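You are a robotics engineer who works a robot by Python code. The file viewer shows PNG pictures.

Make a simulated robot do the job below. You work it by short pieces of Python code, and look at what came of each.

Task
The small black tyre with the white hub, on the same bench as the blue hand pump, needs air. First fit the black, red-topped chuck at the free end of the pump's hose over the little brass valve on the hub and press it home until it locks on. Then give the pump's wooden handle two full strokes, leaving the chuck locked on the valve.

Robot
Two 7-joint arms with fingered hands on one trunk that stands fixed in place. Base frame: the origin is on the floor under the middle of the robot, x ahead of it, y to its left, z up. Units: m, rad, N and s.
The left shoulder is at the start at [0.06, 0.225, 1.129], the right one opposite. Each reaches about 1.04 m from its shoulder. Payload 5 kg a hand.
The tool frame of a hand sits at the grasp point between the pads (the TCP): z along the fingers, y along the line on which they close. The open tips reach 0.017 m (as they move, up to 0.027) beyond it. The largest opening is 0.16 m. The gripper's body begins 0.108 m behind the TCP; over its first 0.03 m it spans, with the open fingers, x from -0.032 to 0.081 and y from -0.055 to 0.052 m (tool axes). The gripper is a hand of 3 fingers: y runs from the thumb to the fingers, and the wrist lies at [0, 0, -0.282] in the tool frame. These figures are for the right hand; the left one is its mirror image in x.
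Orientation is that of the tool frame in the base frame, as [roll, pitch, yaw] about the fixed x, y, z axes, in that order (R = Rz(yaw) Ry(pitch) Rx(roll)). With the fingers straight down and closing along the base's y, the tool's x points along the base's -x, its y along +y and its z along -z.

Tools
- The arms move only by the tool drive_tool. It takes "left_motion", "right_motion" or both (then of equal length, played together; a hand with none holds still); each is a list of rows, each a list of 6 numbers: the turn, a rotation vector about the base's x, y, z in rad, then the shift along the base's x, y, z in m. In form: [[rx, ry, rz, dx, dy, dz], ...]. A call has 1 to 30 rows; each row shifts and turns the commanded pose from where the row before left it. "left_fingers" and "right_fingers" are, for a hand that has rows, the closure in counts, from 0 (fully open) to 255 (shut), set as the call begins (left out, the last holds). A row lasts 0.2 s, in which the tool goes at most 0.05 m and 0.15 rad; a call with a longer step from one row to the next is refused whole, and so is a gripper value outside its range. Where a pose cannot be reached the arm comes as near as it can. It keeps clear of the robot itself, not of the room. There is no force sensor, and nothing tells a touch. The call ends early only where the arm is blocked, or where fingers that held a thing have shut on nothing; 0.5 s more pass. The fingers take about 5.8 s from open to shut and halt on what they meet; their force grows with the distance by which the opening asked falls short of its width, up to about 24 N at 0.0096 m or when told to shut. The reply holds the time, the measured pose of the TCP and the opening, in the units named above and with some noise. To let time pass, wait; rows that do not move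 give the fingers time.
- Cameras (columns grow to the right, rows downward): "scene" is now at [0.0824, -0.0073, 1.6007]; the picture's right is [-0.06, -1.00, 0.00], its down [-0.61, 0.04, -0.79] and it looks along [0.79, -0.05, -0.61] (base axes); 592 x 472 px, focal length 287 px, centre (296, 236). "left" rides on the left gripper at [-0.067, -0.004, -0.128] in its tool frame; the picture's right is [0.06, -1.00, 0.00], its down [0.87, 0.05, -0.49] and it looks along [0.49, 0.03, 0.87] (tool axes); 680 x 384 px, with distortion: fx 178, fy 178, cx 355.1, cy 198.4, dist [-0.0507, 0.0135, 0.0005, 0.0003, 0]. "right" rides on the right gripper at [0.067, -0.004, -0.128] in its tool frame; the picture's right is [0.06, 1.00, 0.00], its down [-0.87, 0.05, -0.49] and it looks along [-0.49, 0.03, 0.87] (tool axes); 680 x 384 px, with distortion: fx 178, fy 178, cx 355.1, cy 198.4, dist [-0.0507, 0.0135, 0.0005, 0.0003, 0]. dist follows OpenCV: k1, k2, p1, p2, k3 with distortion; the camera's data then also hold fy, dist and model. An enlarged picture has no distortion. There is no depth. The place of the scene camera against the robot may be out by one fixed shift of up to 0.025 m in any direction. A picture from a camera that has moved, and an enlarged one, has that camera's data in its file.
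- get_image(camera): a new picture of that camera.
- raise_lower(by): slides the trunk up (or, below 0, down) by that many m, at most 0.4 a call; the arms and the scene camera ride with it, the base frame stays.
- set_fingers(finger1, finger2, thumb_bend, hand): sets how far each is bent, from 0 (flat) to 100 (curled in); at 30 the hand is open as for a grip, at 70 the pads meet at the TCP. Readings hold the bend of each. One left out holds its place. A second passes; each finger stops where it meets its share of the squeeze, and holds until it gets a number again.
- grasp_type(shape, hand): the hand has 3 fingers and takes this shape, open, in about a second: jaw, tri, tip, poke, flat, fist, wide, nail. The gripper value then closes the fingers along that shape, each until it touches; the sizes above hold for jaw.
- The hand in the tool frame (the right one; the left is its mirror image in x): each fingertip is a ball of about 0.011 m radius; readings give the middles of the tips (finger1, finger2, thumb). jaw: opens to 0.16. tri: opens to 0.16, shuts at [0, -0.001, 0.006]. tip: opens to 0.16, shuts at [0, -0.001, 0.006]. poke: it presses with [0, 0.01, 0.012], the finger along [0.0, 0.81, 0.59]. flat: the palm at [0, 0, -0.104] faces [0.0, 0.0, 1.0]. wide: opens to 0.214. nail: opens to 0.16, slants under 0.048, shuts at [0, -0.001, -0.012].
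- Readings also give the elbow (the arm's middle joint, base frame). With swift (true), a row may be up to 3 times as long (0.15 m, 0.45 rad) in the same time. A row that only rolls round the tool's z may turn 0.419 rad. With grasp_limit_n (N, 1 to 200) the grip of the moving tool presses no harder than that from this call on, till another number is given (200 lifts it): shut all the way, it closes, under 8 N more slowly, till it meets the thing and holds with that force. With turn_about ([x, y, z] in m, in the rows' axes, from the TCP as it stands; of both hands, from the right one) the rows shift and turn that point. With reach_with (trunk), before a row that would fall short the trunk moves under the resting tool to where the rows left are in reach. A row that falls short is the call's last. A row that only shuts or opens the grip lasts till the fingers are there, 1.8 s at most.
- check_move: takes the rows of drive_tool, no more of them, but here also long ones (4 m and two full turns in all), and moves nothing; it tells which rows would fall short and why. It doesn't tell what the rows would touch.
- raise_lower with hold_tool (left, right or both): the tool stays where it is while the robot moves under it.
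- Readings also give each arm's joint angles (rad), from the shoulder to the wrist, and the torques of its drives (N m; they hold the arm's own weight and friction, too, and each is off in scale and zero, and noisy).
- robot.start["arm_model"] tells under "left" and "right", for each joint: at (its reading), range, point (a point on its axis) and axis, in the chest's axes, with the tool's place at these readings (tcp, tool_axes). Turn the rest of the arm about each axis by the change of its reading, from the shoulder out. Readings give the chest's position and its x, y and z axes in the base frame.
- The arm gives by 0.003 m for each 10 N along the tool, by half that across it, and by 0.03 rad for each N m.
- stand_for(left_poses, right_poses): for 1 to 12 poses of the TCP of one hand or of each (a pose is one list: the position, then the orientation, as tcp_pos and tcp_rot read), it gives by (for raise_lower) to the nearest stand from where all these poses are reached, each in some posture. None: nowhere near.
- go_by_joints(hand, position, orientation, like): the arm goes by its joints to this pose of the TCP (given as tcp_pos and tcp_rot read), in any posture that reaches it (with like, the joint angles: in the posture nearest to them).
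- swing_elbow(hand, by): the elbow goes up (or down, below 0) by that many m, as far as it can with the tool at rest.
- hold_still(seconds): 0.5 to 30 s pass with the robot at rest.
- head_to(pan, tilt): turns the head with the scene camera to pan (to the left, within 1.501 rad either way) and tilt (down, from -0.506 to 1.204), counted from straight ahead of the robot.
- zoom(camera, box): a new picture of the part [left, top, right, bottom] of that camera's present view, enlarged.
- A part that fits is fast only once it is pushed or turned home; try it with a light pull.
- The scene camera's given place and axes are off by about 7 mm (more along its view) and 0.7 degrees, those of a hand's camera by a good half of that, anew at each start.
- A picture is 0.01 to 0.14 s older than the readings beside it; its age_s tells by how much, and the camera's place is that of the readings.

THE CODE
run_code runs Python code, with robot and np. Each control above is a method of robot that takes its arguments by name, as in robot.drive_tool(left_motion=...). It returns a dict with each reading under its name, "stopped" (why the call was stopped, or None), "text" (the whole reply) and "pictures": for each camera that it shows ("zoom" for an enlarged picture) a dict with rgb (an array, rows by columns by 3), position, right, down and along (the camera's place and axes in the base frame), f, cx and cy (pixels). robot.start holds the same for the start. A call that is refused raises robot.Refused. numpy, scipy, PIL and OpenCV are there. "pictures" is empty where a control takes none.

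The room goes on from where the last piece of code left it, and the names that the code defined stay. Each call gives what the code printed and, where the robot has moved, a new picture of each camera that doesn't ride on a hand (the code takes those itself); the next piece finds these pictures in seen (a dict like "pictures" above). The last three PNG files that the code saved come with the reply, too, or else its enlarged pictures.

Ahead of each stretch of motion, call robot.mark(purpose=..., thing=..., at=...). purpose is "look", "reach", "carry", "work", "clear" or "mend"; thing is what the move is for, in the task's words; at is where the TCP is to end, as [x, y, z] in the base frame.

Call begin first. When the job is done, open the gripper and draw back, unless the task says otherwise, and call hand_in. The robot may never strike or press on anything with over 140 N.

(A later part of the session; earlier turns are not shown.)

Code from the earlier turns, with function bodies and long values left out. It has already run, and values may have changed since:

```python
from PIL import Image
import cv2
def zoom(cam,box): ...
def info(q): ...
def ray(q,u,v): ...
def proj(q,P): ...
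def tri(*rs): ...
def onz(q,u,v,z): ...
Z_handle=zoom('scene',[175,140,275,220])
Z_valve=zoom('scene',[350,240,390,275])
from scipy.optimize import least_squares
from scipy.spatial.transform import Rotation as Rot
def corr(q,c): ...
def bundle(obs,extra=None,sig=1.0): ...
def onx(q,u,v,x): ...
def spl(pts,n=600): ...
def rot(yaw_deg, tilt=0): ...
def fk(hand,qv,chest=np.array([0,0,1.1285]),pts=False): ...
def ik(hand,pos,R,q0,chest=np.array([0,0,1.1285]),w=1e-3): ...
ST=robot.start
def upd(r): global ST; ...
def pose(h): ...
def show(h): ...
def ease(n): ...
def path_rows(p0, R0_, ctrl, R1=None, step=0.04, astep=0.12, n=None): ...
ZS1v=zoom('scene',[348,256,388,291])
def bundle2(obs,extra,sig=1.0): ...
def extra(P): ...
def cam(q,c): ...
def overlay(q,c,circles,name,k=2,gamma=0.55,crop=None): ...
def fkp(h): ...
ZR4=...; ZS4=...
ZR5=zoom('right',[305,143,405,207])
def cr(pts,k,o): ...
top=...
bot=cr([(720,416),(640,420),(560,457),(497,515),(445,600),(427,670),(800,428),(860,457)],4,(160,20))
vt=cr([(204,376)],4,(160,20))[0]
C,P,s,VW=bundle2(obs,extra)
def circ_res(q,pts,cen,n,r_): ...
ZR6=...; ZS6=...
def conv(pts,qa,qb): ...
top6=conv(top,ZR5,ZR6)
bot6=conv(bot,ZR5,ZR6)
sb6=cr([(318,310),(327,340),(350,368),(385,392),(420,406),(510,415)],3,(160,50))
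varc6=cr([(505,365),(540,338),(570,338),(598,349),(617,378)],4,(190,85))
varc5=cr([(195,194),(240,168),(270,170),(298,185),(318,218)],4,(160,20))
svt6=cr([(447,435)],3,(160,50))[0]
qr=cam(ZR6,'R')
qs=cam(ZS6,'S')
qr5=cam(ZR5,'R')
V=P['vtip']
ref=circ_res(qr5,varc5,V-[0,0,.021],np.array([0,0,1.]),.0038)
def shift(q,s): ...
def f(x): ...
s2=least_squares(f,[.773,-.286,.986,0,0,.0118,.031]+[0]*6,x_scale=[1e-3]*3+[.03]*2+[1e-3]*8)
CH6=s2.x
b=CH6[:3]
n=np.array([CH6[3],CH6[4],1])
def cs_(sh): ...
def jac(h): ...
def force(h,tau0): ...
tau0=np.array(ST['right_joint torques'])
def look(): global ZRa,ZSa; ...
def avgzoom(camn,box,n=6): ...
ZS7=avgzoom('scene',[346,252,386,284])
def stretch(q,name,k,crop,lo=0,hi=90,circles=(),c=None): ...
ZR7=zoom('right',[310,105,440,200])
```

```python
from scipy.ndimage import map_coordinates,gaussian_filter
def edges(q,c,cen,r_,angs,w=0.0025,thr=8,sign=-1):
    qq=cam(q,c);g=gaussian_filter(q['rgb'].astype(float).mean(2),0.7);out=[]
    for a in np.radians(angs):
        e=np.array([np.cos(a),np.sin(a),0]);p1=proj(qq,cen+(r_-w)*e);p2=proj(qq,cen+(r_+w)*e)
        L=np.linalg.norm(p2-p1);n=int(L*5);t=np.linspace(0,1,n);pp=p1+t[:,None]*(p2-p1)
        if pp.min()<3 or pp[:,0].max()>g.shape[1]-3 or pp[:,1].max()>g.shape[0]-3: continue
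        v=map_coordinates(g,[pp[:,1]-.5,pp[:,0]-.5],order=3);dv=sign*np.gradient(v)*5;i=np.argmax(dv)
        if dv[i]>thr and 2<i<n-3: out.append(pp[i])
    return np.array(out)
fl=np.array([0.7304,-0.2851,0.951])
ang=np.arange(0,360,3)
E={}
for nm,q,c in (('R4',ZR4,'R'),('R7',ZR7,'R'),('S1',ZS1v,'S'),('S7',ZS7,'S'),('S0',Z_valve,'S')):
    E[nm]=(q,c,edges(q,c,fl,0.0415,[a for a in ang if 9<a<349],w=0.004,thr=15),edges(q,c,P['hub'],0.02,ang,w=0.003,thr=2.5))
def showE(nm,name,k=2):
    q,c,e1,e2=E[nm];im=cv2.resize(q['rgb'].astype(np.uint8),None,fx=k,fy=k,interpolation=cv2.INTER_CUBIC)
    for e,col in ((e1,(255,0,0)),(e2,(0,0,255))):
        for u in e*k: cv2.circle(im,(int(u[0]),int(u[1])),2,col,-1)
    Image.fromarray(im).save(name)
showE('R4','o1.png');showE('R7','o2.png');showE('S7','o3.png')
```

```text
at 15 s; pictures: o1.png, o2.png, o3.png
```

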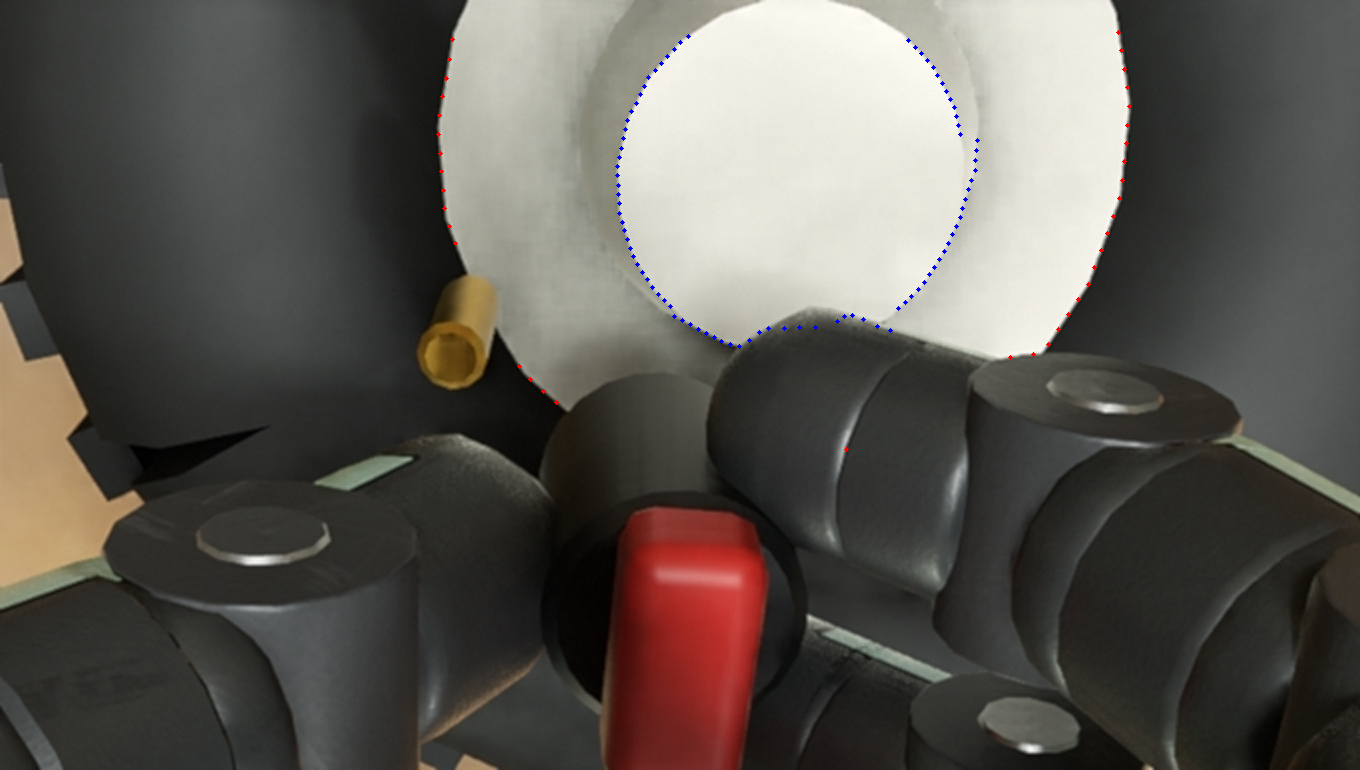

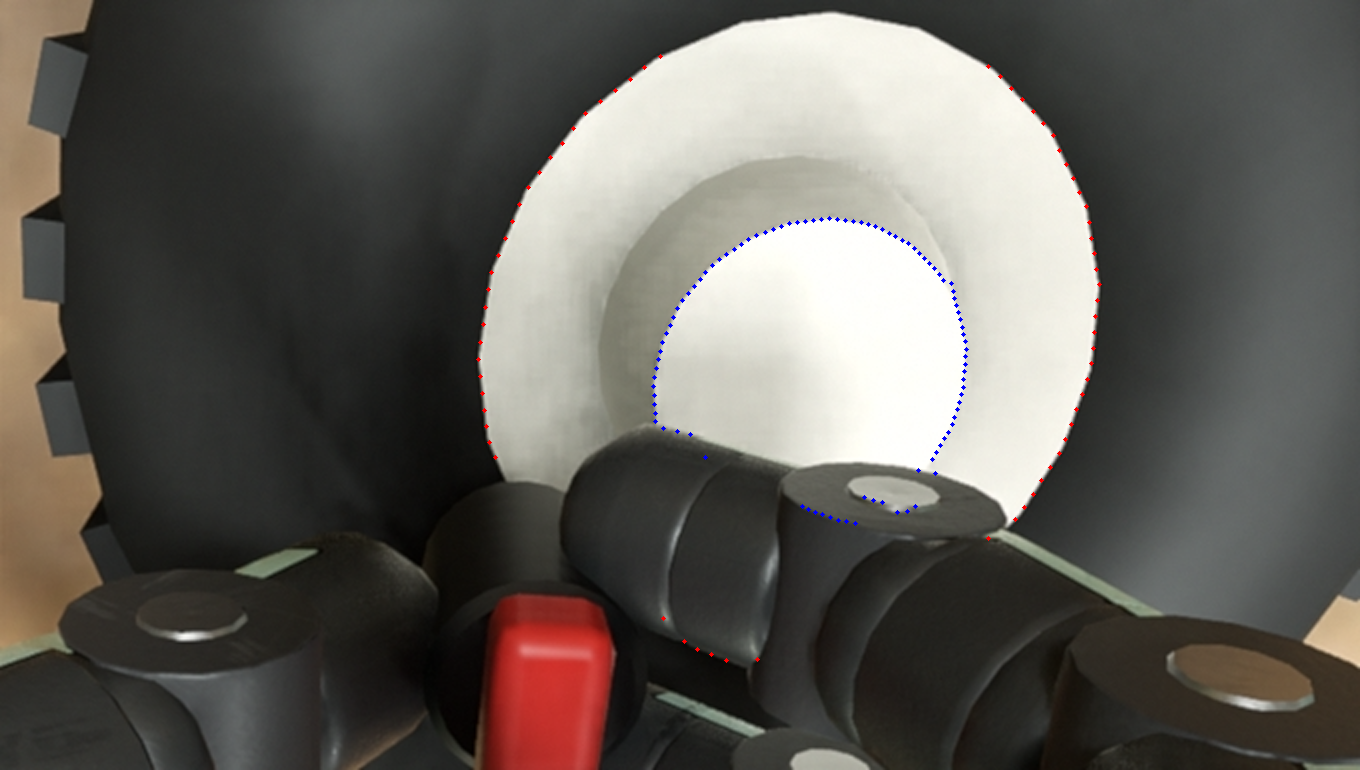

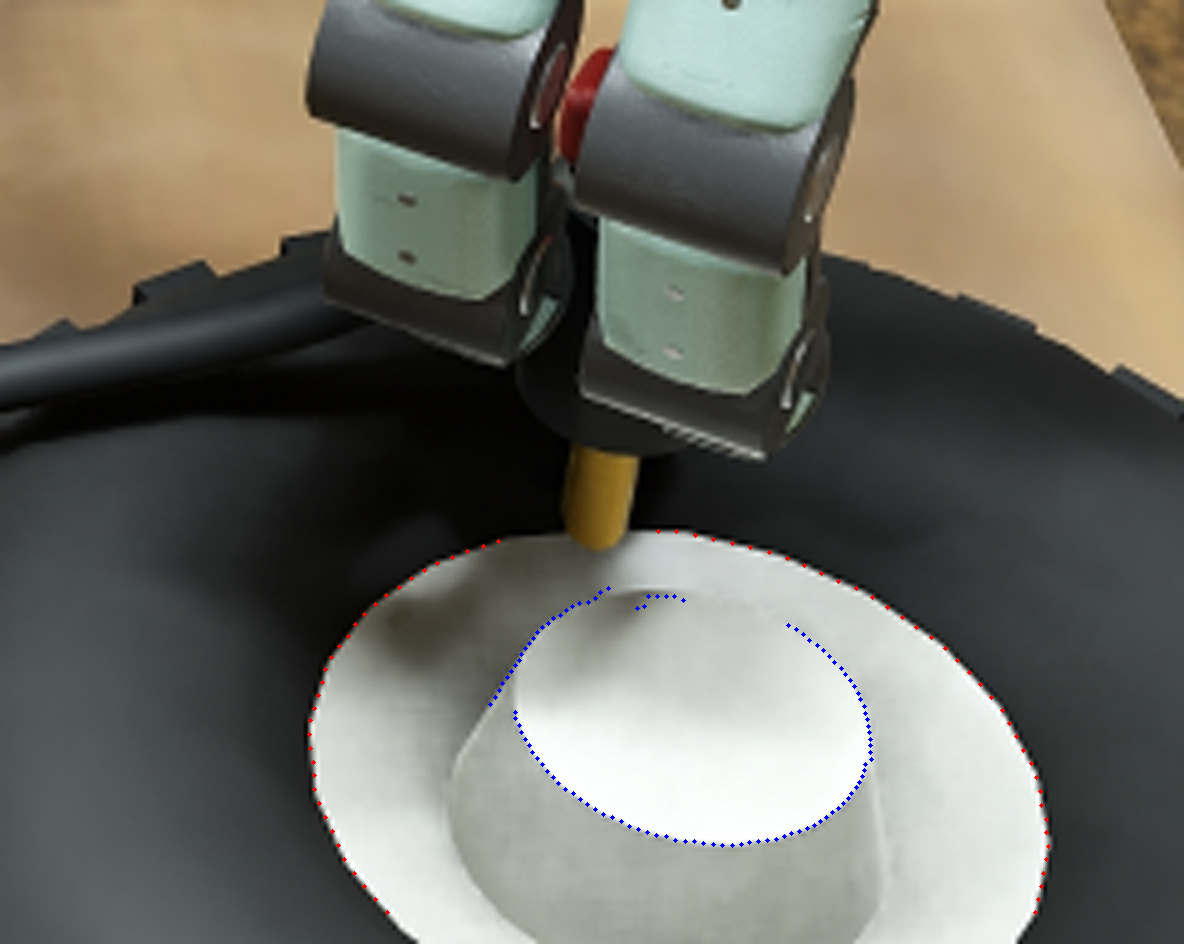

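```python
def cres(q,pts,cen,n,r_):
    pts=np.array(pts);D=q['along']+((pts[:,0]-q['cx'])/q['f'])[:,None]*q['right']+((pts[:,1]-q['cy'])/q['f'])[:,None]*q['down']
    X=q['position']+D*(((cen-q['position'])@n)/(D@n))[:,None];return np.linalg.norm(X-cen,axis=1)-r_
top7=cr([(680,702),(600,707),(520,725),(440,773),(385,835),(330,1040),(345,1125),(994,980),(985,1070),(945,1150),(960,865),(880,770),(790,720)],4,(190,85))
bot7=cr([(610,405),(565,405),(500,420),(440,452),(380,505),(335,580),(316,650),(690,415),(745,442)],4,(190,85))
sb7=cr([(168,290),(183,345),(220,402),(270,447),(330,482),(440,514),(540,528),(620,522),(680,503)],6,(230,140))
Zv=np.array([0,0,1.]);nms=list(E)
def f(x):
    cen=np.array([0.7304,-0.2851,0.951]);rf,rh,hh=x[:3];V=x[3:6];b=x[6:9];n=np.array([x[9],x[10],1]);n/=np.linalg.norm(n);r_,h=x[11:13]
    W=dict(zip(nms,x[13:].reshape(-1,6)));r=[];rob=[]
    for nm in nms:
        q,c,e1,e2=E[nm];qq=corr(q,C[c]+W[nm])
        rob+=[cres(qq,e1,cen,Zv,rf)/3e-4,cres(qq,e2,cen+hh*Zv,Zv,rh)/3e-4];r+=[W[nm]/np.array([.002]*3+[.003]*3)]
    rob=np.concatenate(rob);rob=np.sign(rob)*np.sqrt(np.log1p(rob**2))
    r+=[(proj(corr(ZR5,C['R']+W['R4']),V)-vt)/.5,(proj(corr(ZS1v,C['S']+W['S1']),V)-[280.5,126])/.7,(proj(corr(Z_valve,C['S']+W['S0']),V)-[294,135.5])/.7]
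    a=corr(ZRa,C['R']+W['R7']);s_=corr(ZS7,C['S']+W['S7'])
    r+=[cres(a,top7,b+h*n,n,r_)/1.5e-4,cres(a,bot7,b,n,r_)/1.5e-4,cres(s_,sb7,b,n,r_)/3e-4,[(r_-.0118)/.0003,(h-.0315)/.001]]
    return np.r_[rob,np.concatenate(r)]
x0=np.r_[.0415,.02,.011,P['vtip'],.773,-.286,.972,0,0,.0118,.0315,np.zeros(6*len(nms))]
s3=least_squares(f,x0,x_scale=1e-3);x=s3.x
print(x[:13],s3.cost);print(x[13:].reshape(-1,6));print('valve-chuck',x[3:6]-x[6:9])
```

```text
[ 0.0414  0.0199  0.0114  0.7733 -0.2866  0.9718  0.7734 -0.2867  0.973
 -0.0075  0.0021  0.0118  0.0321] 159.85105697746212
[[-0.0004  0.0009 -0.0034  0.0002  0.0017 -0.0016]
 [ 0.0005 -0.0003 -0.0035  0.0004  0.0019  0.0006]
 [ 0.0006  0.0001  0.0013  0.0005  0.0001  0.002 ]
 [ 0.0003  0.     -0.0002  0.0004  0.0001  0.001 ]
 [ 0.0003 -0.0001  0.0007  0.0005  0.0003  0.002 ]]
valve-chuck [-0.0001  0.0001 -0.0012]
at 15 s; pictures: none, as the robot has not moved
```

```python
upd(robot.drive_tool(right_motion=[[0,0,0,0,0,-0.002]]*4)); show('right');print(fkp('right'),force('right',tau0))
look();print(ZRa['position'])
```

```text
t 15.6 stopped None
  _tcp_pos [0.7782, -0.288, 0.9988]
  _tcp_rot [3.093, -0.01, -2.165]
  _opening 0.0116
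  _bend [67.0, 67.0, 67.0]
  _fingertips [[0.0155, 0.0166, 0.006], [-0.0152, 0.0177, 0.0057], [0.0, -0.0165, 0.0033]]
  _joint angles [0.157, 1.155, 0.365, 0.637, -1.21, 1.759, -2.974]
  _joint torques [-4.44, -13.45, 1.04, -1.51, -0.37, -0.66, 0.14]
  _elbow [0.4401, -0.3133, 1.3031]
  chest [-0.0012, 0.0012, 1.1981]
[ 0.781  -0.2886  0.9981] [  0.728    0.5669 -25.9693]
[ 0.7504 -0.3483  1.1275]
at 16 s; pictures: scene, o1.png, o2.png
```

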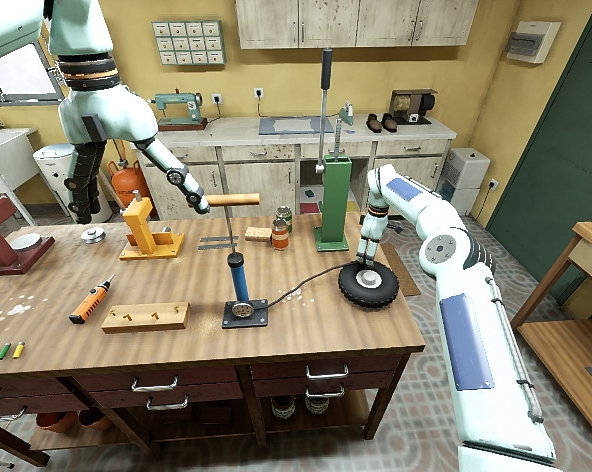

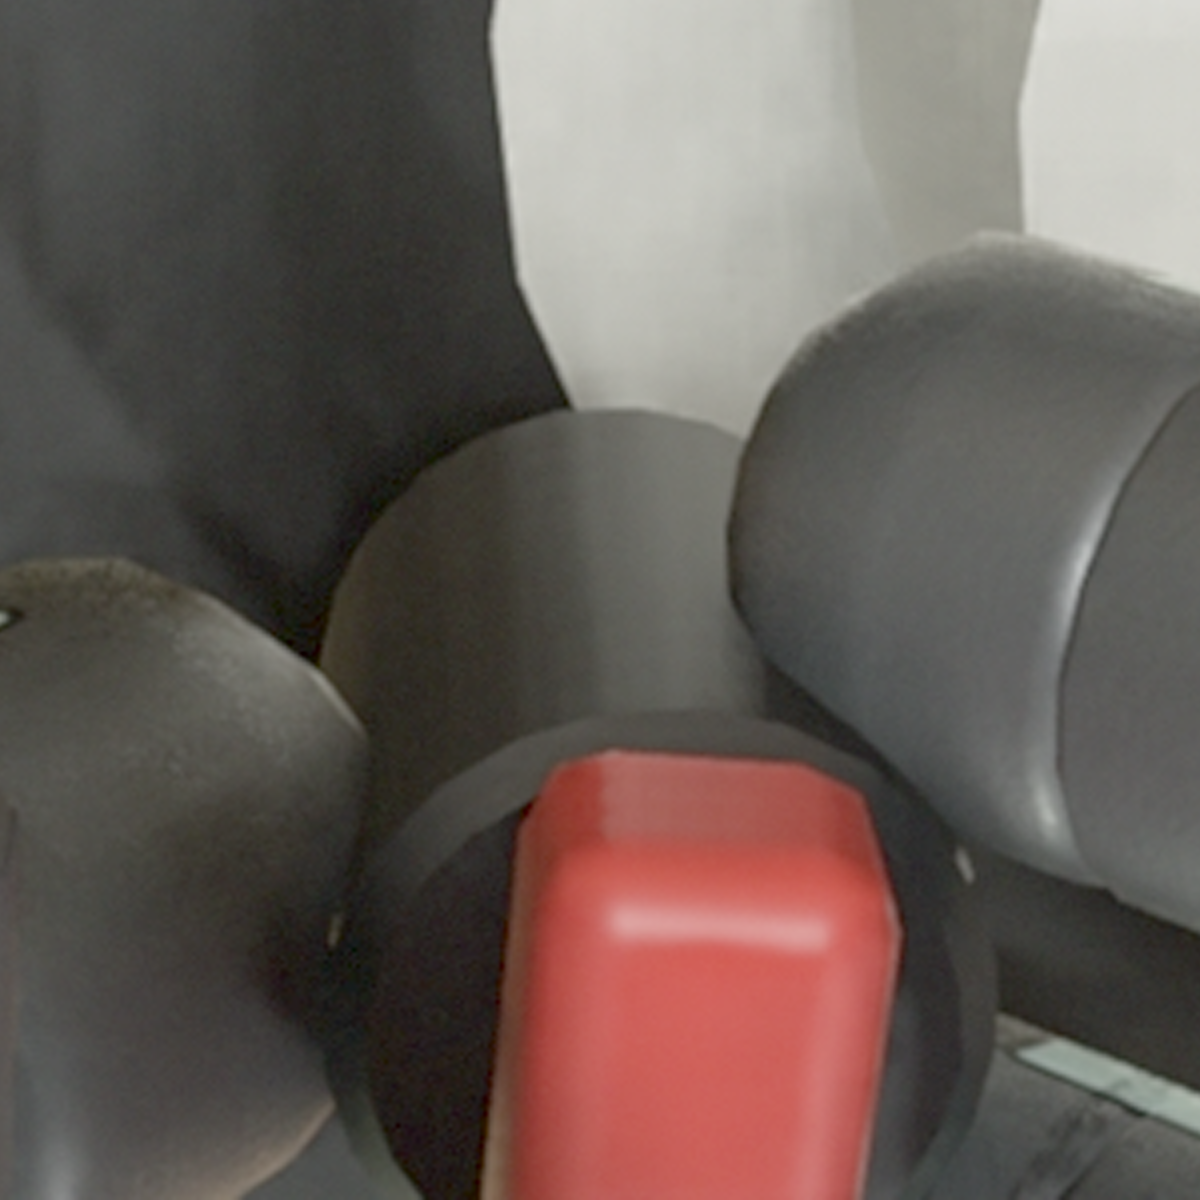

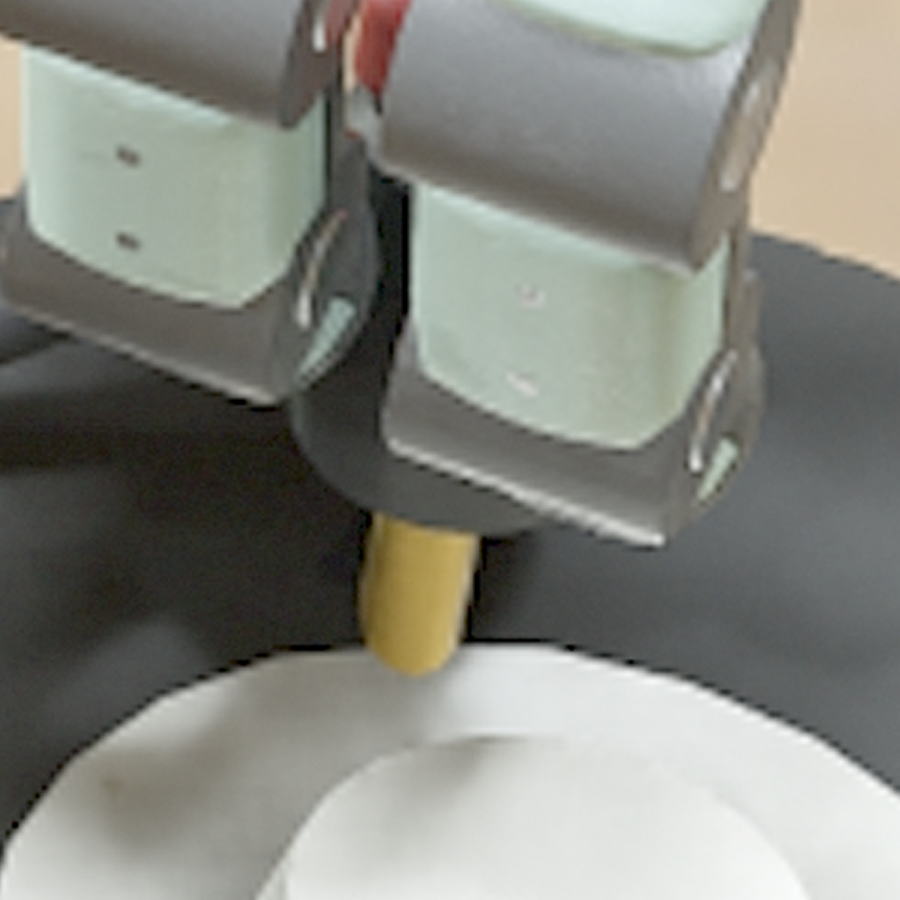

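```python
upd(robot.drive_tool(right_motion=[[0,0,0,0,0,-0.0025]]*4)); show('right');print(fkp('right'),force('right',tau0))
print(ST['text'][:300])
look();print(ZRa['position'])
```

```text
t 16.6 stopped None
  _tcp_pos [0.7797, -0.2871, 0.9978]
  _tcp_rot [3.099, -0.006, -2.165]
  _opening 0.0135
  _bend [67.0, 67.0, 67.0]
  _fingertips [[0.0155, 0.0166, 0.006], [-0.0152, 0.0177, 0.0057], [-0.0002, -0.015, 0.0026]]
  _joint angles [0.161, 1.159, 0.367, 0.639, -1.206, 1.747, -2.967]
  _joint torques [-2.14, -1.93, -0.7, 4.09, 0.15, -0.66, 0.18]
  _elbow [0.4399, -0.3123, 1.3012]
  chest [-0.0028, 0.0004, 1.198]
[ 0.782  -0.289   0.9939] [ -0.8097   2.9448 -41.8213]
t: 16.6
left_tcp_pos: [0.4872, 0.2267, 1.4147]
left_tcp_rot: [-3.139, 0.002, -3.141]
left_opening: 0.16
left_shape: jaw
left_bend: [30.0, 30.0, 30.0]
left_fingertips: [[-0.0149, 0.091, 0.0055], [0.0155, 0.0908, 0.006], [-0.0001, -0.0918, 0.0058]]
left_joint angles: [-0.49, 0.197, -0.145, 1.258, -1.1
[ 0.7499 -0.3496  1.1244]
at 17 s; pictures: scene, o1.png, o2.png
```

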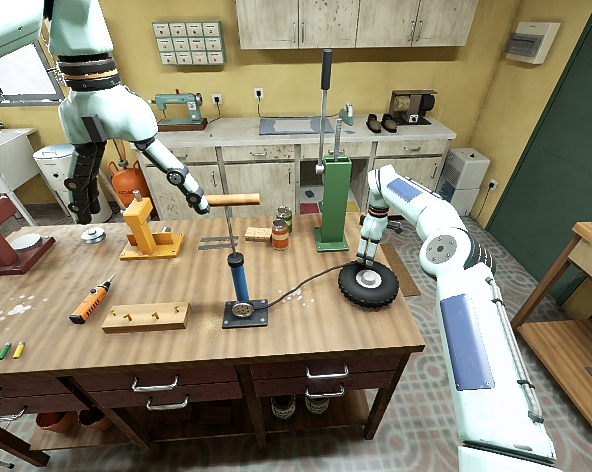

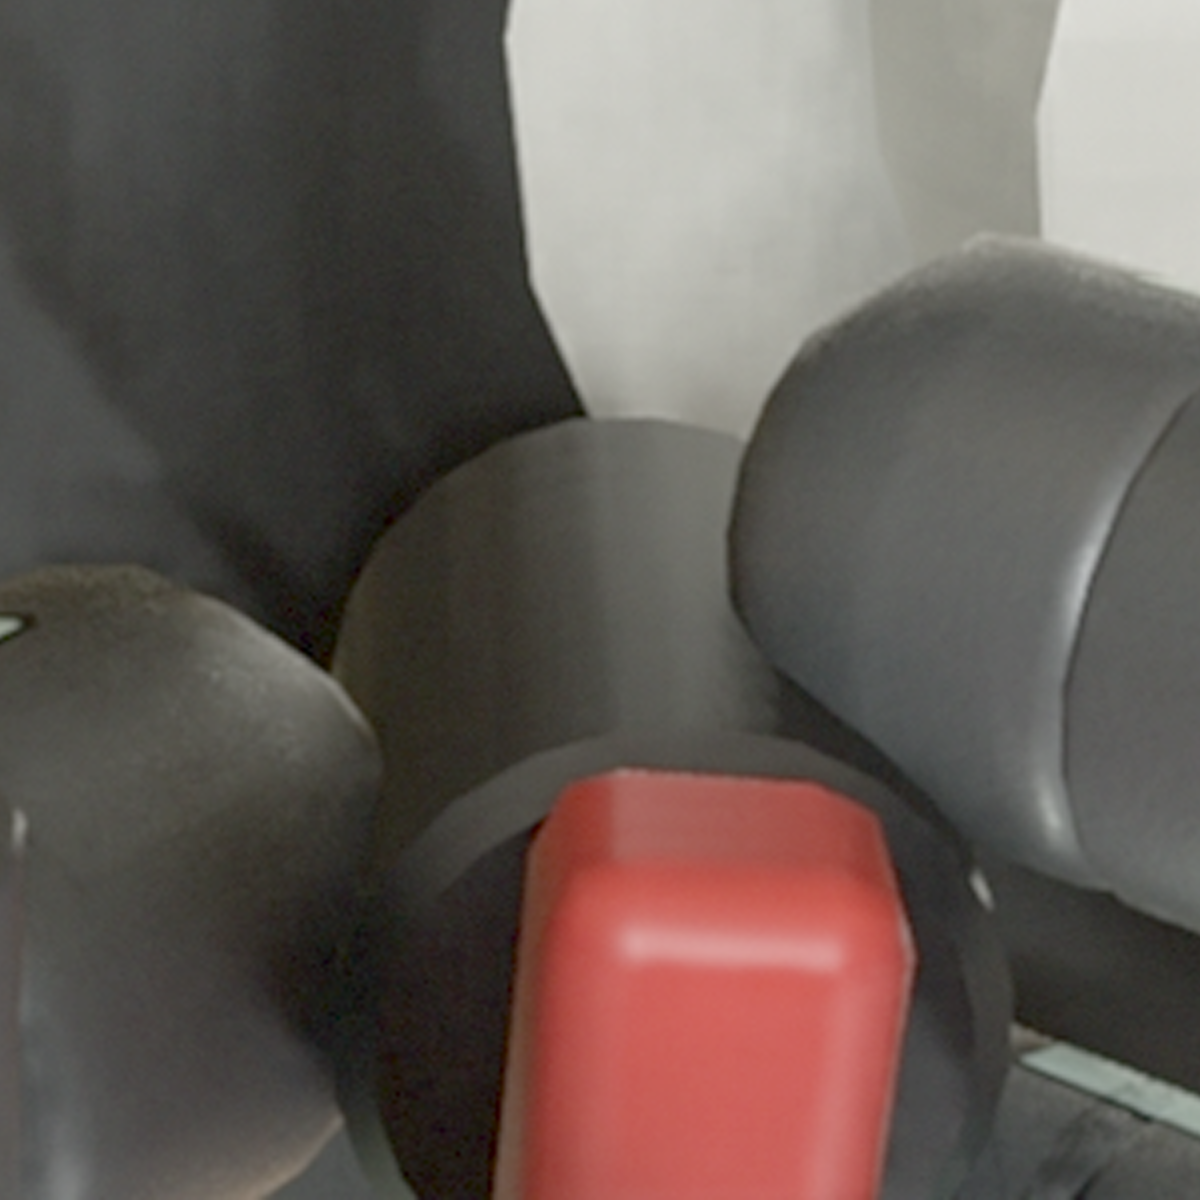

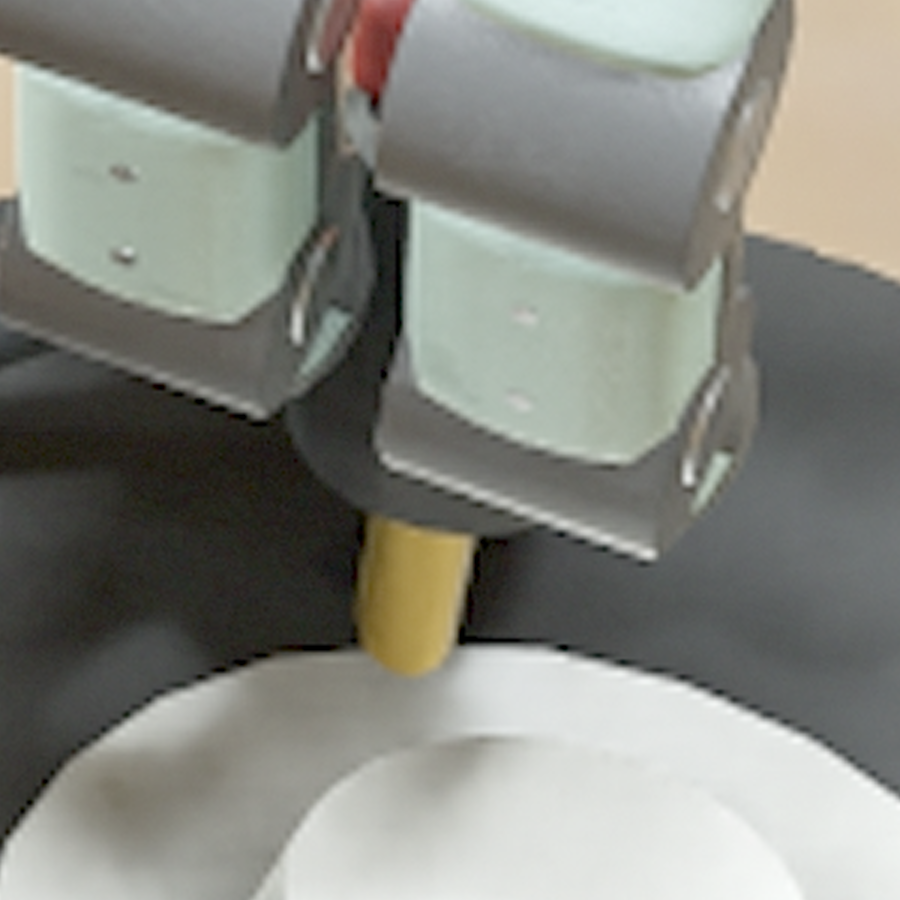

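```python
robot.mark(purpose='work',thing='light pull on the chuck',at=[0.779,-0.288,1.001])
upd(robot.drive_tool(right_motion=[[0,0,0,0,0,z] for z in (.005,.007,.007,.004,.003,.002,.001)]+[[0]*6])); show('right');print(fkp('right'),force('right',tau0))
look();print(ZRa['position'])
```

```text
t 18.6 stopped None
  _tcp_pos [0.7778, -0.2884, 1.0004]
  _tcp_rot [3.088, -0.016, -2.165]
  _opening 0.011
  _bend [66.0, 67.0, 67.0]
  _fingertips [[0.0148, 0.018, 0.007], [-0.0152, 0.0169, 0.0071], [0.0001, -0.0147, 0.0044]]
  _joint angles [0.15, 1.15, 0.353, 0.637, -1.204, 1.772, -2.981]
  _joint torques [-13.26, -35.3, 5.12, -10.5, -0.38, -0.36, 0.06]
  _elbow [0.4405, -0.3106, 1.3074]
  chest [0.0018, 0.0002, 1.1983]
[ 0.7788 -0.2873  1.0019] [2.2455 0.8925 6.1601]
[ 0.7523 -0.348   1.1285]
at 19 s; pictures: scene, o1.png, o2.png
```

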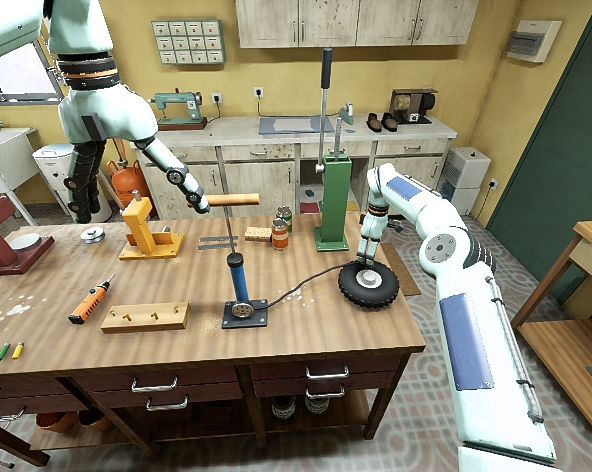

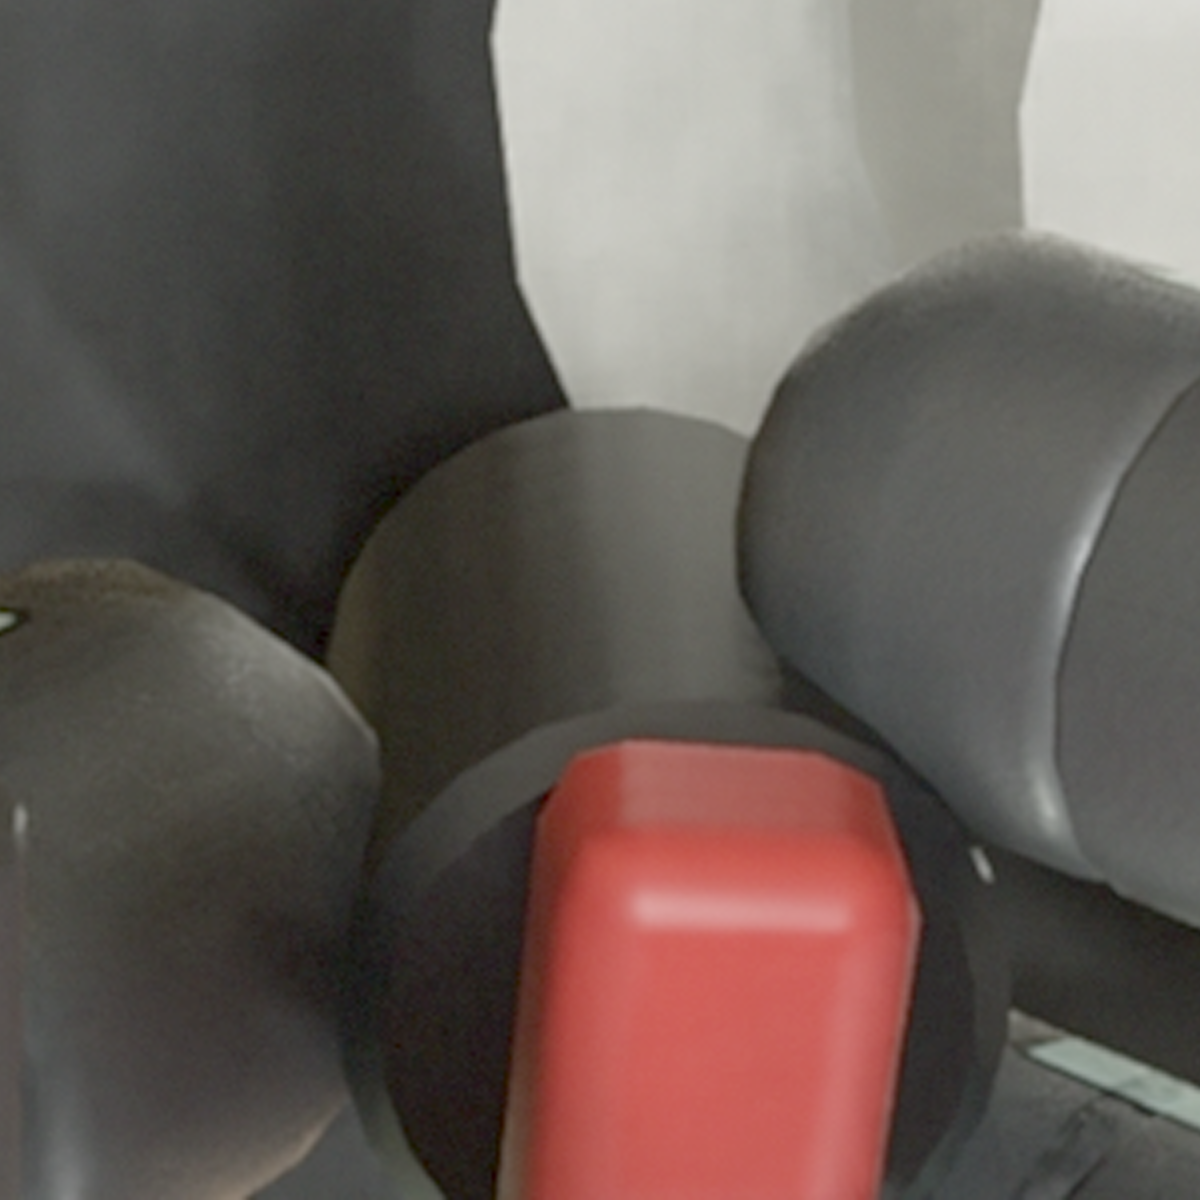

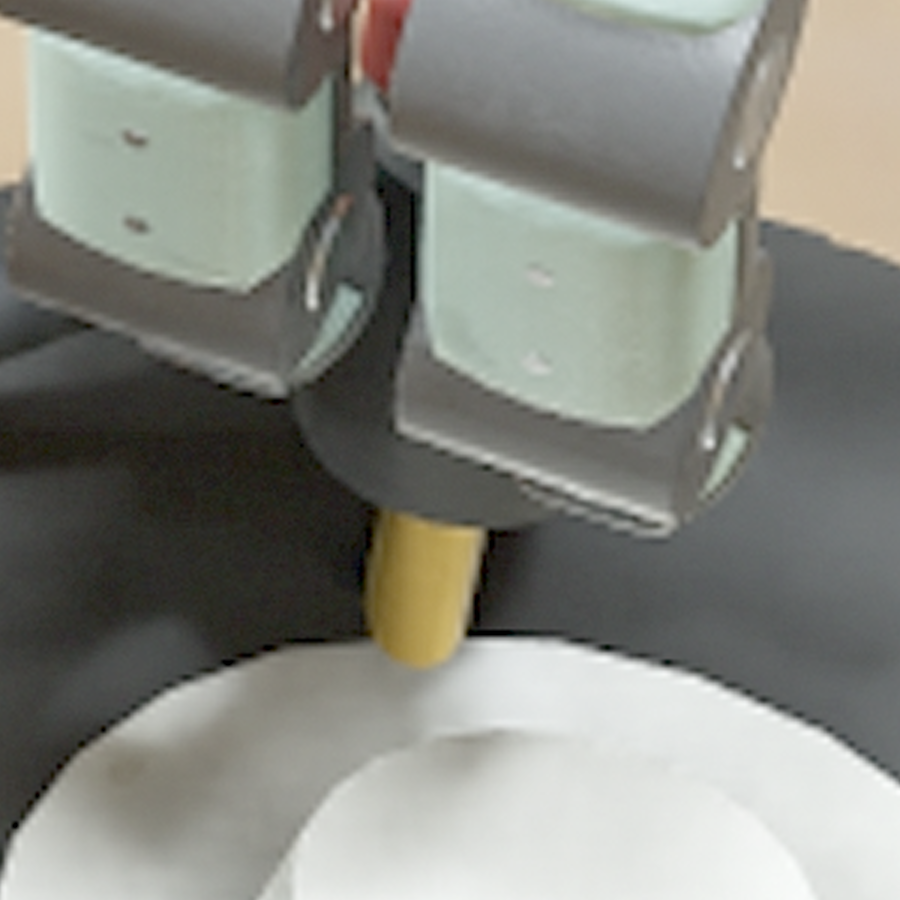

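```python
ZS8=zoom('scene',[335,235,400,287])
def shift_of(a,b,box):
    l,t,r,bm=box;A=cv2.cvtColor(a['rgb'].astype(np.uint8),cv2.COLOR_RGB2GRAY).astype(np.float32);B=cv2.cvtColor(b['rgb'].astype(np.uint8),cv2.COLOR_RGB2GRAY).astype(np.float32)
    W=np.array([[1,0,l],[0,1,t]],np.float32)
    cc_,W=cv2.findTransformECC(A[t:bm,l:r],B,W,cv2.MOTION_TRANSLATION,(3,200,1e-6),None,3);return np.round(W[:,2]-[l,t],2),round(cc_,3)
for nm,bx in (('press base',(40,70,140,155)),('bench edge/mat',(470,60,590,260)),('flange',(330,340,440,465)),('tyre near left',(15,300,90,460)),('tyre far right',(430,255,520,320))):
    print(nm,shift_of(ZS4,ZS8,bx))
overlay(ZS8,'S',[],'o1.png',2)
```

```text
press base (array([ 0.74, -1.25]), 0.973)
bench edge/mat (array([ 0.72, -1.09]), 0.997)
flange (array([ 1.58, -1.35]), 0.995)
tyre near left (array([ 0.86, -1.08]), 0.952)
tyre far right (array([ 1.54, -2.28]), 0.983)
at 19 s; pictures: o1.png
```

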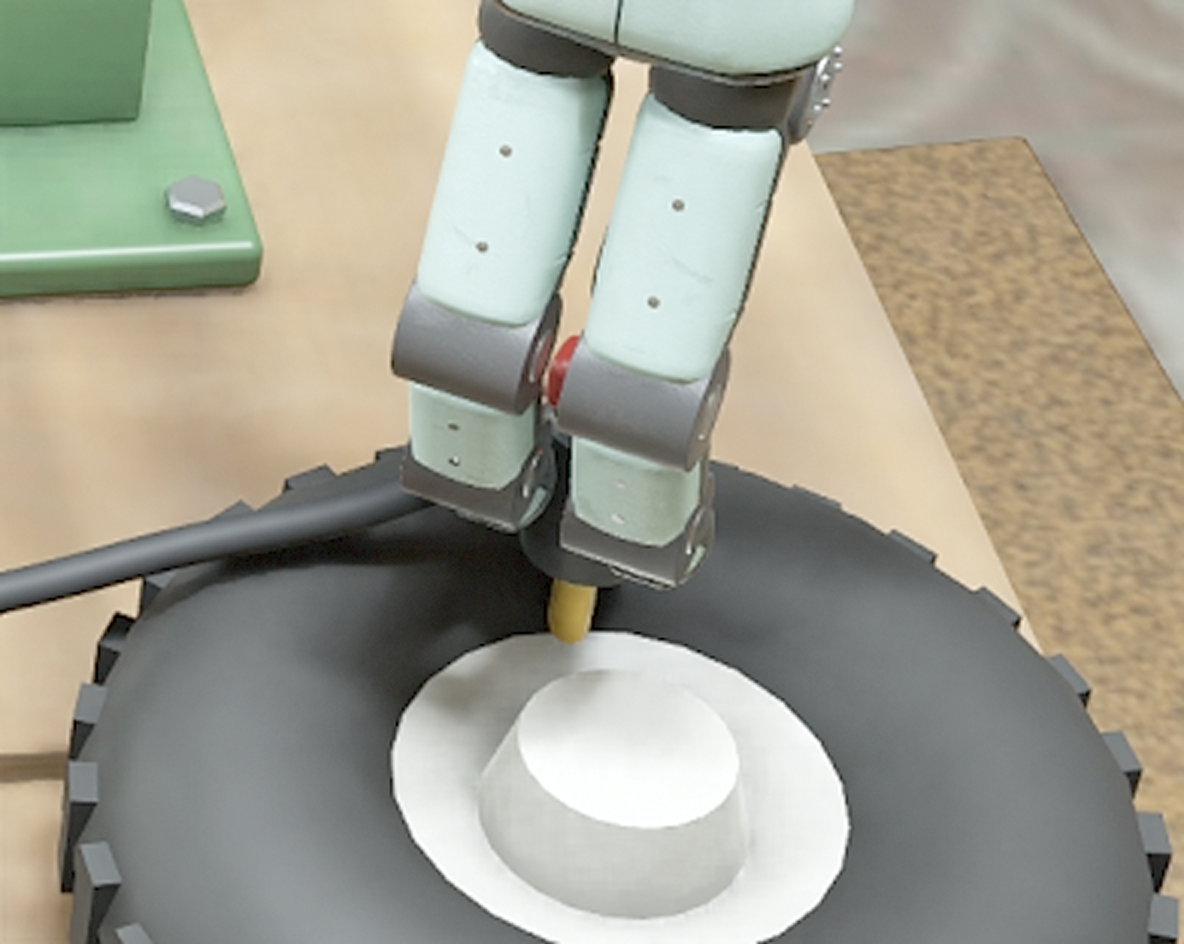

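```python
upd(robot.drive_tool(right_motion=[[0,0,0,0,0,.0015]]*2)); show('right');print(fkp('right'),force('right',tau0))
look();print(ZRa['position'])
ZS9=zoom('scene',[335,235,400,287])
for nm,bx in (('press base',(40,70,140,155)),('flange',(330,340,440,465)),('tyre near left',(15,300,90,460)),('tyre far right',(430,255,520,320)),('finger',(290,90,360,230))):
    print(nm,shift_of(ZS8,ZS9,bx))
```

```text
t 19.3 stopped None
  _tcp_pos [0.7795, -0.2882, 1.0052]
  _tcp_rot [3.091, -0.013, -2.164]
  _opening 0.0112
  _bend [66.0, 67.0, 67.0]
  _fingertips [[0.0148, 0.018, 0.007], [-0.0152, 0.0169, 0.0071], [0.0001, -0.0147, 0.0044]]
  _joint angles [0.148, 1.145, 0.351, 0.637, -1.206, 1.773, -2.983]
  _joint torques [-12.25, -35.58, 5.75, -9.98, -0.19, -0.3, 0.08]
  _elbow [0.4403, -0.3117, 1.3061]
  chest [0.0018, 0.0002, 1.1984]
[ 0.7795 -0.2886  1.0056] [0.4422 0.4944 6.5954]
[ 0.7517 -0.3494  1.1314]
press base (array([-0.37, -0.05]), 0.999)
flange (array([ 0.85, -6.65]), 0.997)
tyre near left (array([ 0.02, -5.11]), 0.934)
tyre far right (array([ 1.4 , -8.87]), 0.958)
finger (array([ 1.64, -7.87]), 0.997)
at 19 s; pictures: scene, o1.png, o2.png
```

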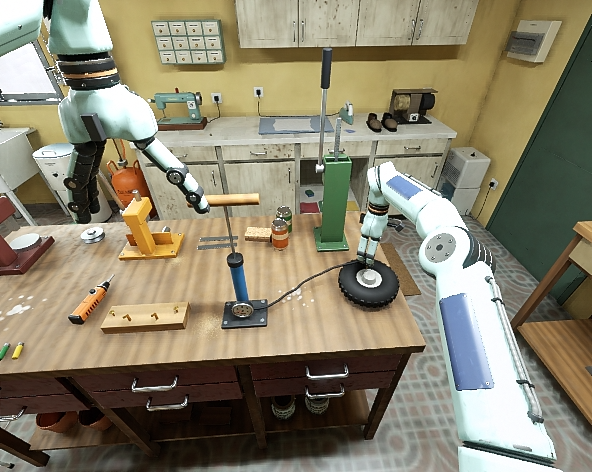

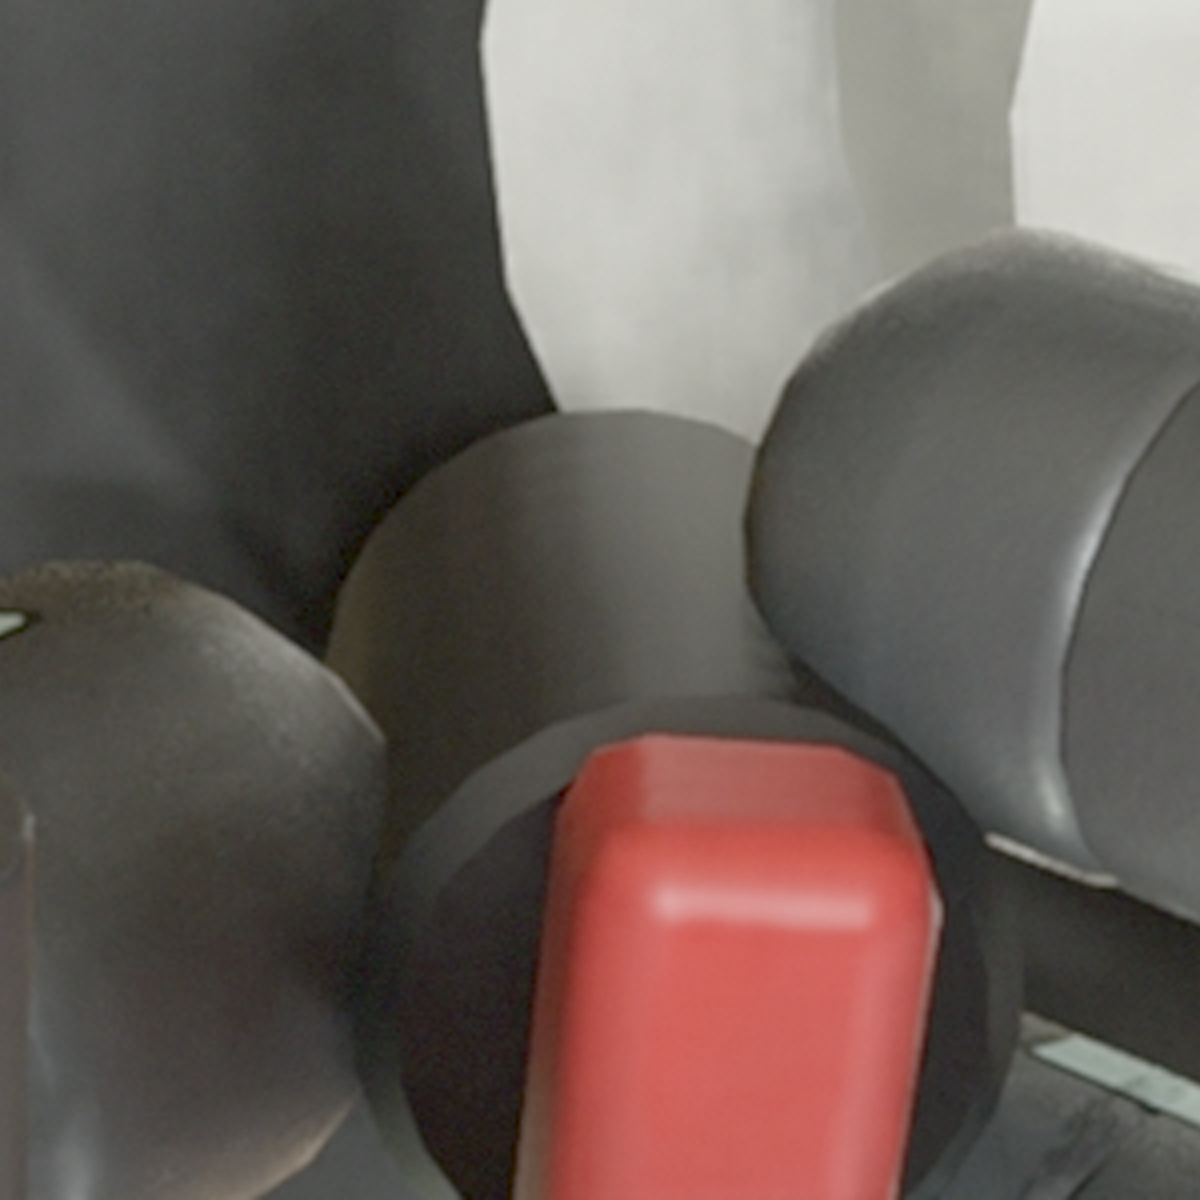

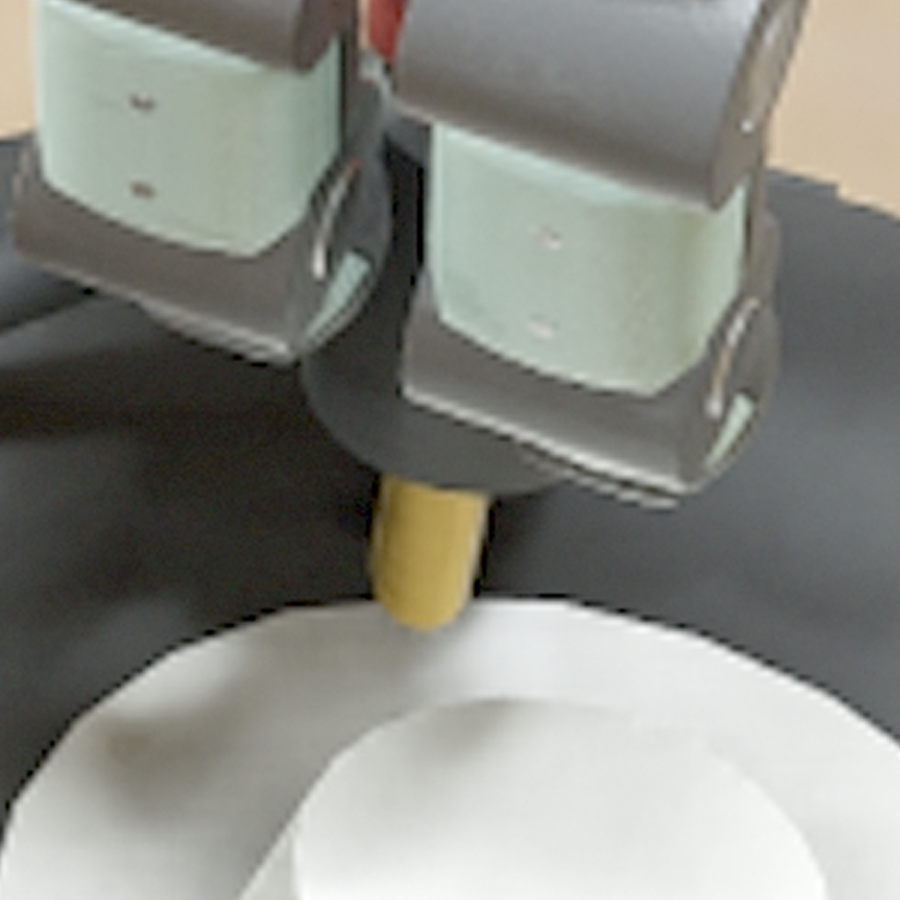

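```python
qh=cam(Z_handle,'S')
for uv in ((260,191),(478,184),(260,154),(260,229)): print(uv,onx(qh,*uv,P['rodcap'][0]))
print(P['rodcap'])
def rotL(yaw,tilt): return Rot.from_euler('y',-tilt,degrees=True)*rot(yaw)
ch=np.array([0,0,1.1983]);qL=np.array(ST['left_joint angles'])
pl,Rl=pose('left')
for yaw in (-90,90):
  for tilt in (10,15,20,30):
    R_=rotL(yaw,tilt);zt=R_.apply([0,0,1])
    G=np.array([0.651,0.130,1.325])-0.004*zt
    pre=G-0.065*zt
    rows=path_rows(pl,Rl,[pre],R_)+[[0,0,0,*(G-pre)],[0,0,0,0,0,0.015],[0,0,0,0,0,-0.175],[0,0,0,0,0,0.165]]
    print(yaw,tilt,zt,robot.check_move(left_motion=rows)['text'].split('\n')[0])
    print('   ',ik('left',pre,R_,qL,ch),ik('left',G,R_,qL,ch)[0])
```

```text
(260, 191) [0.6514 0.1293 1.3245]
(478, 184) [0.6514 0.0508 1.3242]
(260, 154) [0.6514 0.1268 1.3387]
(260, 229) [0.6514 0.1318 1.3095]
[0.6514 0.1294 1.1495]
-90 10 [ 0.1736  0.     -0.9848] every row is in reach
    (array([-0.4128,  0.5476,  0.0598,  0.8829, -1.1376,  2.0936, -0.3375]), np.float64(1.5897318636937298e-05)) [-0.3268  0.5216  0.1284  1.1013 -1.0307  1.8308 -0.1455]
-90 15 [ 0.2588  0.     -0.9659] every row is in reach
    (array([-0.4023,  0.4467,  0.1001,  1.0685, -1.0721,  1.8827, -0.1664]), np.float64(8.048395445405213e-06)) [-0.324   0.4517  0.1418  1.2297 -0.9955  1.6627 -0.0267]
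-90 20 [ 0.342  -0.     -0.9397] every row is in reach
    (array([-0.405 ,  0.3601,  0.1119,  1.2274, -1.0277,  1.6997, -0.0288]), np.float64(5.467648429297094e-06)) [-0.3282  0.3883  0.1434  1.3482 -0.9749  1.5055  0.0829]
-90 30 [ 0.5    0.    -0.866] every row is in reach
    (array([-0.4477,  0.2141,  0.086 ,  1.5024, -0.9979,  1.3785,  0.2141]), np.float64(6.776530855263174e-06)) [-0.3577  0.2785  0.1194  1.5642 -0.9823  1.2151  0.3018]
90 10 [ 0.1736  0.     -0.9848] every row is in reach
    (array([-0.5927,  0.5594, -0.3108,  0.8834, -0.9076,  2.0417,  2.731 ]), np.float64(1.3131875402775732e-05)) [-0.5839  0.5342 -0.3245  1.1018 -0.7681  1.7642  2.8886]
90 15 [ 0.2588  0.     -0.9659] every row is in reach
    (array([-0.6265,  0.4555, -0.2818,  1.069 , -0.8676,  1.8252,  2.9006]), np.float64(1.5042129120368066e-05)) [-0.6694  0.4724 -0.4086  1.2301 -0.6996  1.5815  2.982 ]
90 20 [ 0.342   0.     -0.9397] every row is in reach
    (array([-0.8265,  0.3931, -0.5262,  1.2277, -0.7284,  1.613 ,  2.982 ]), np.float64(2.6404893270902664e-05)) [-0.9151  0.4658 -0.7443  1.3484 -0.5079  1.3904  2.982 ]
90 30 [ 0.5    0.    -0.866] every row is in reach
    (array([-1.4048,  0.4367, -1.266 ,  1.5025, -0.3563,  1.2233,  2.982 ]), np.float64(3.422514544182874e-05)) [-1.2709  0.5003 -1.1903  1.5644 -0.2305  1.0543  2.982 ]
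at 19 s; pictures: scene
```

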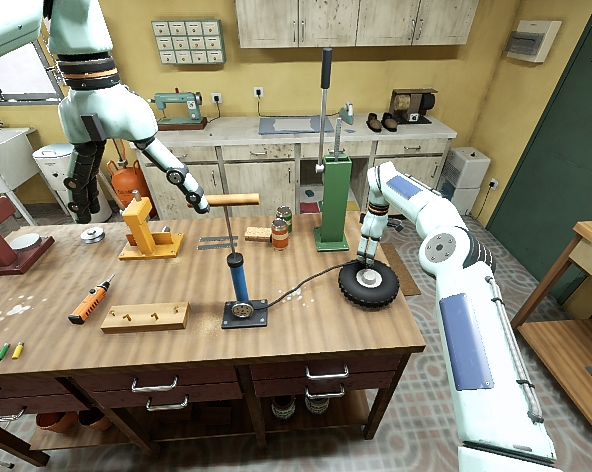

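```python
robot.mark(purpose='clear',thing='chuck locked on the valve',at=[0.66,-0.39,1.13])
upd(robot.drive_tool(right_motion=[[0,0,0,0,0,-.0035],[0,0,0,0,0,-.003]])); print(force('right',tau0))
upd(robot.drive_tool(right_motion=[[0]*6],right_fingers=170)); show('right')
p0,R_=pose('right')
rows=path_rows(p0,R_,[p0+[-0.002,0,0.07],[0.765,-0.30,1.11],[0.66,-0.39,1.13]],rot(30,10),step=0.035)
c=robot.check_move(right_motion=rows);print(len(rows),c['text']);print(p0+np.cumsum(np.array(rows)[:,3:],0))
look()
```

```text
[-3.6906  2.1974  1.1749]
t 21.1 stopped None
  _tcp_pos [0.7799, -0.2895, 0.9984]
  _tcp_rot [3.09, -0.015, -2.165]
  _opening 0.0548
  _bend [57.0, 57.0, 56.0]
  _fingertips [[0.0153, 0.0366, 0.0065], [-0.0148, 0.0379, 0.0056], [-0.0004, -0.0394, 0.005]]
  _joint angles [0.15, 1.155, 0.349, 0.632, -1.204, 1.77, -2.981]
  _joint torques [-11.8, -29.33, 4.3, -7.83, 0.01, 0.03, 0.03]
  _elbow [0.4418, -0.3106, 1.3034]
  chest [0.0001, 0.0014, 1.1983]
9 every row is in reach
right fingertips at the last pose, as now bent (base frame): [[0.629, -0.364, 1.122], [0.654, -0.348, 1.127], [0.68, -0.422, 1.126]]
[[ 0.7795 -0.2896  1.0094]
 [ 0.7776 -0.2907  1.0313]
 [ 0.7699 -0.2966  1.0627]
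 [ 0.7541 -0.3097  1.0883]
 [ 0.7327 -0.3279  1.1055]
 [ 0.7091 -0.348   1.1167]
 [ 0.6847 -0.3688  1.1245]
 [ 0.6683 -0.3829  1.1283]
 [ 0.66   -0.39    1.13  ]]
at 21 s; pictures: scene, o1.png, o2.png
```

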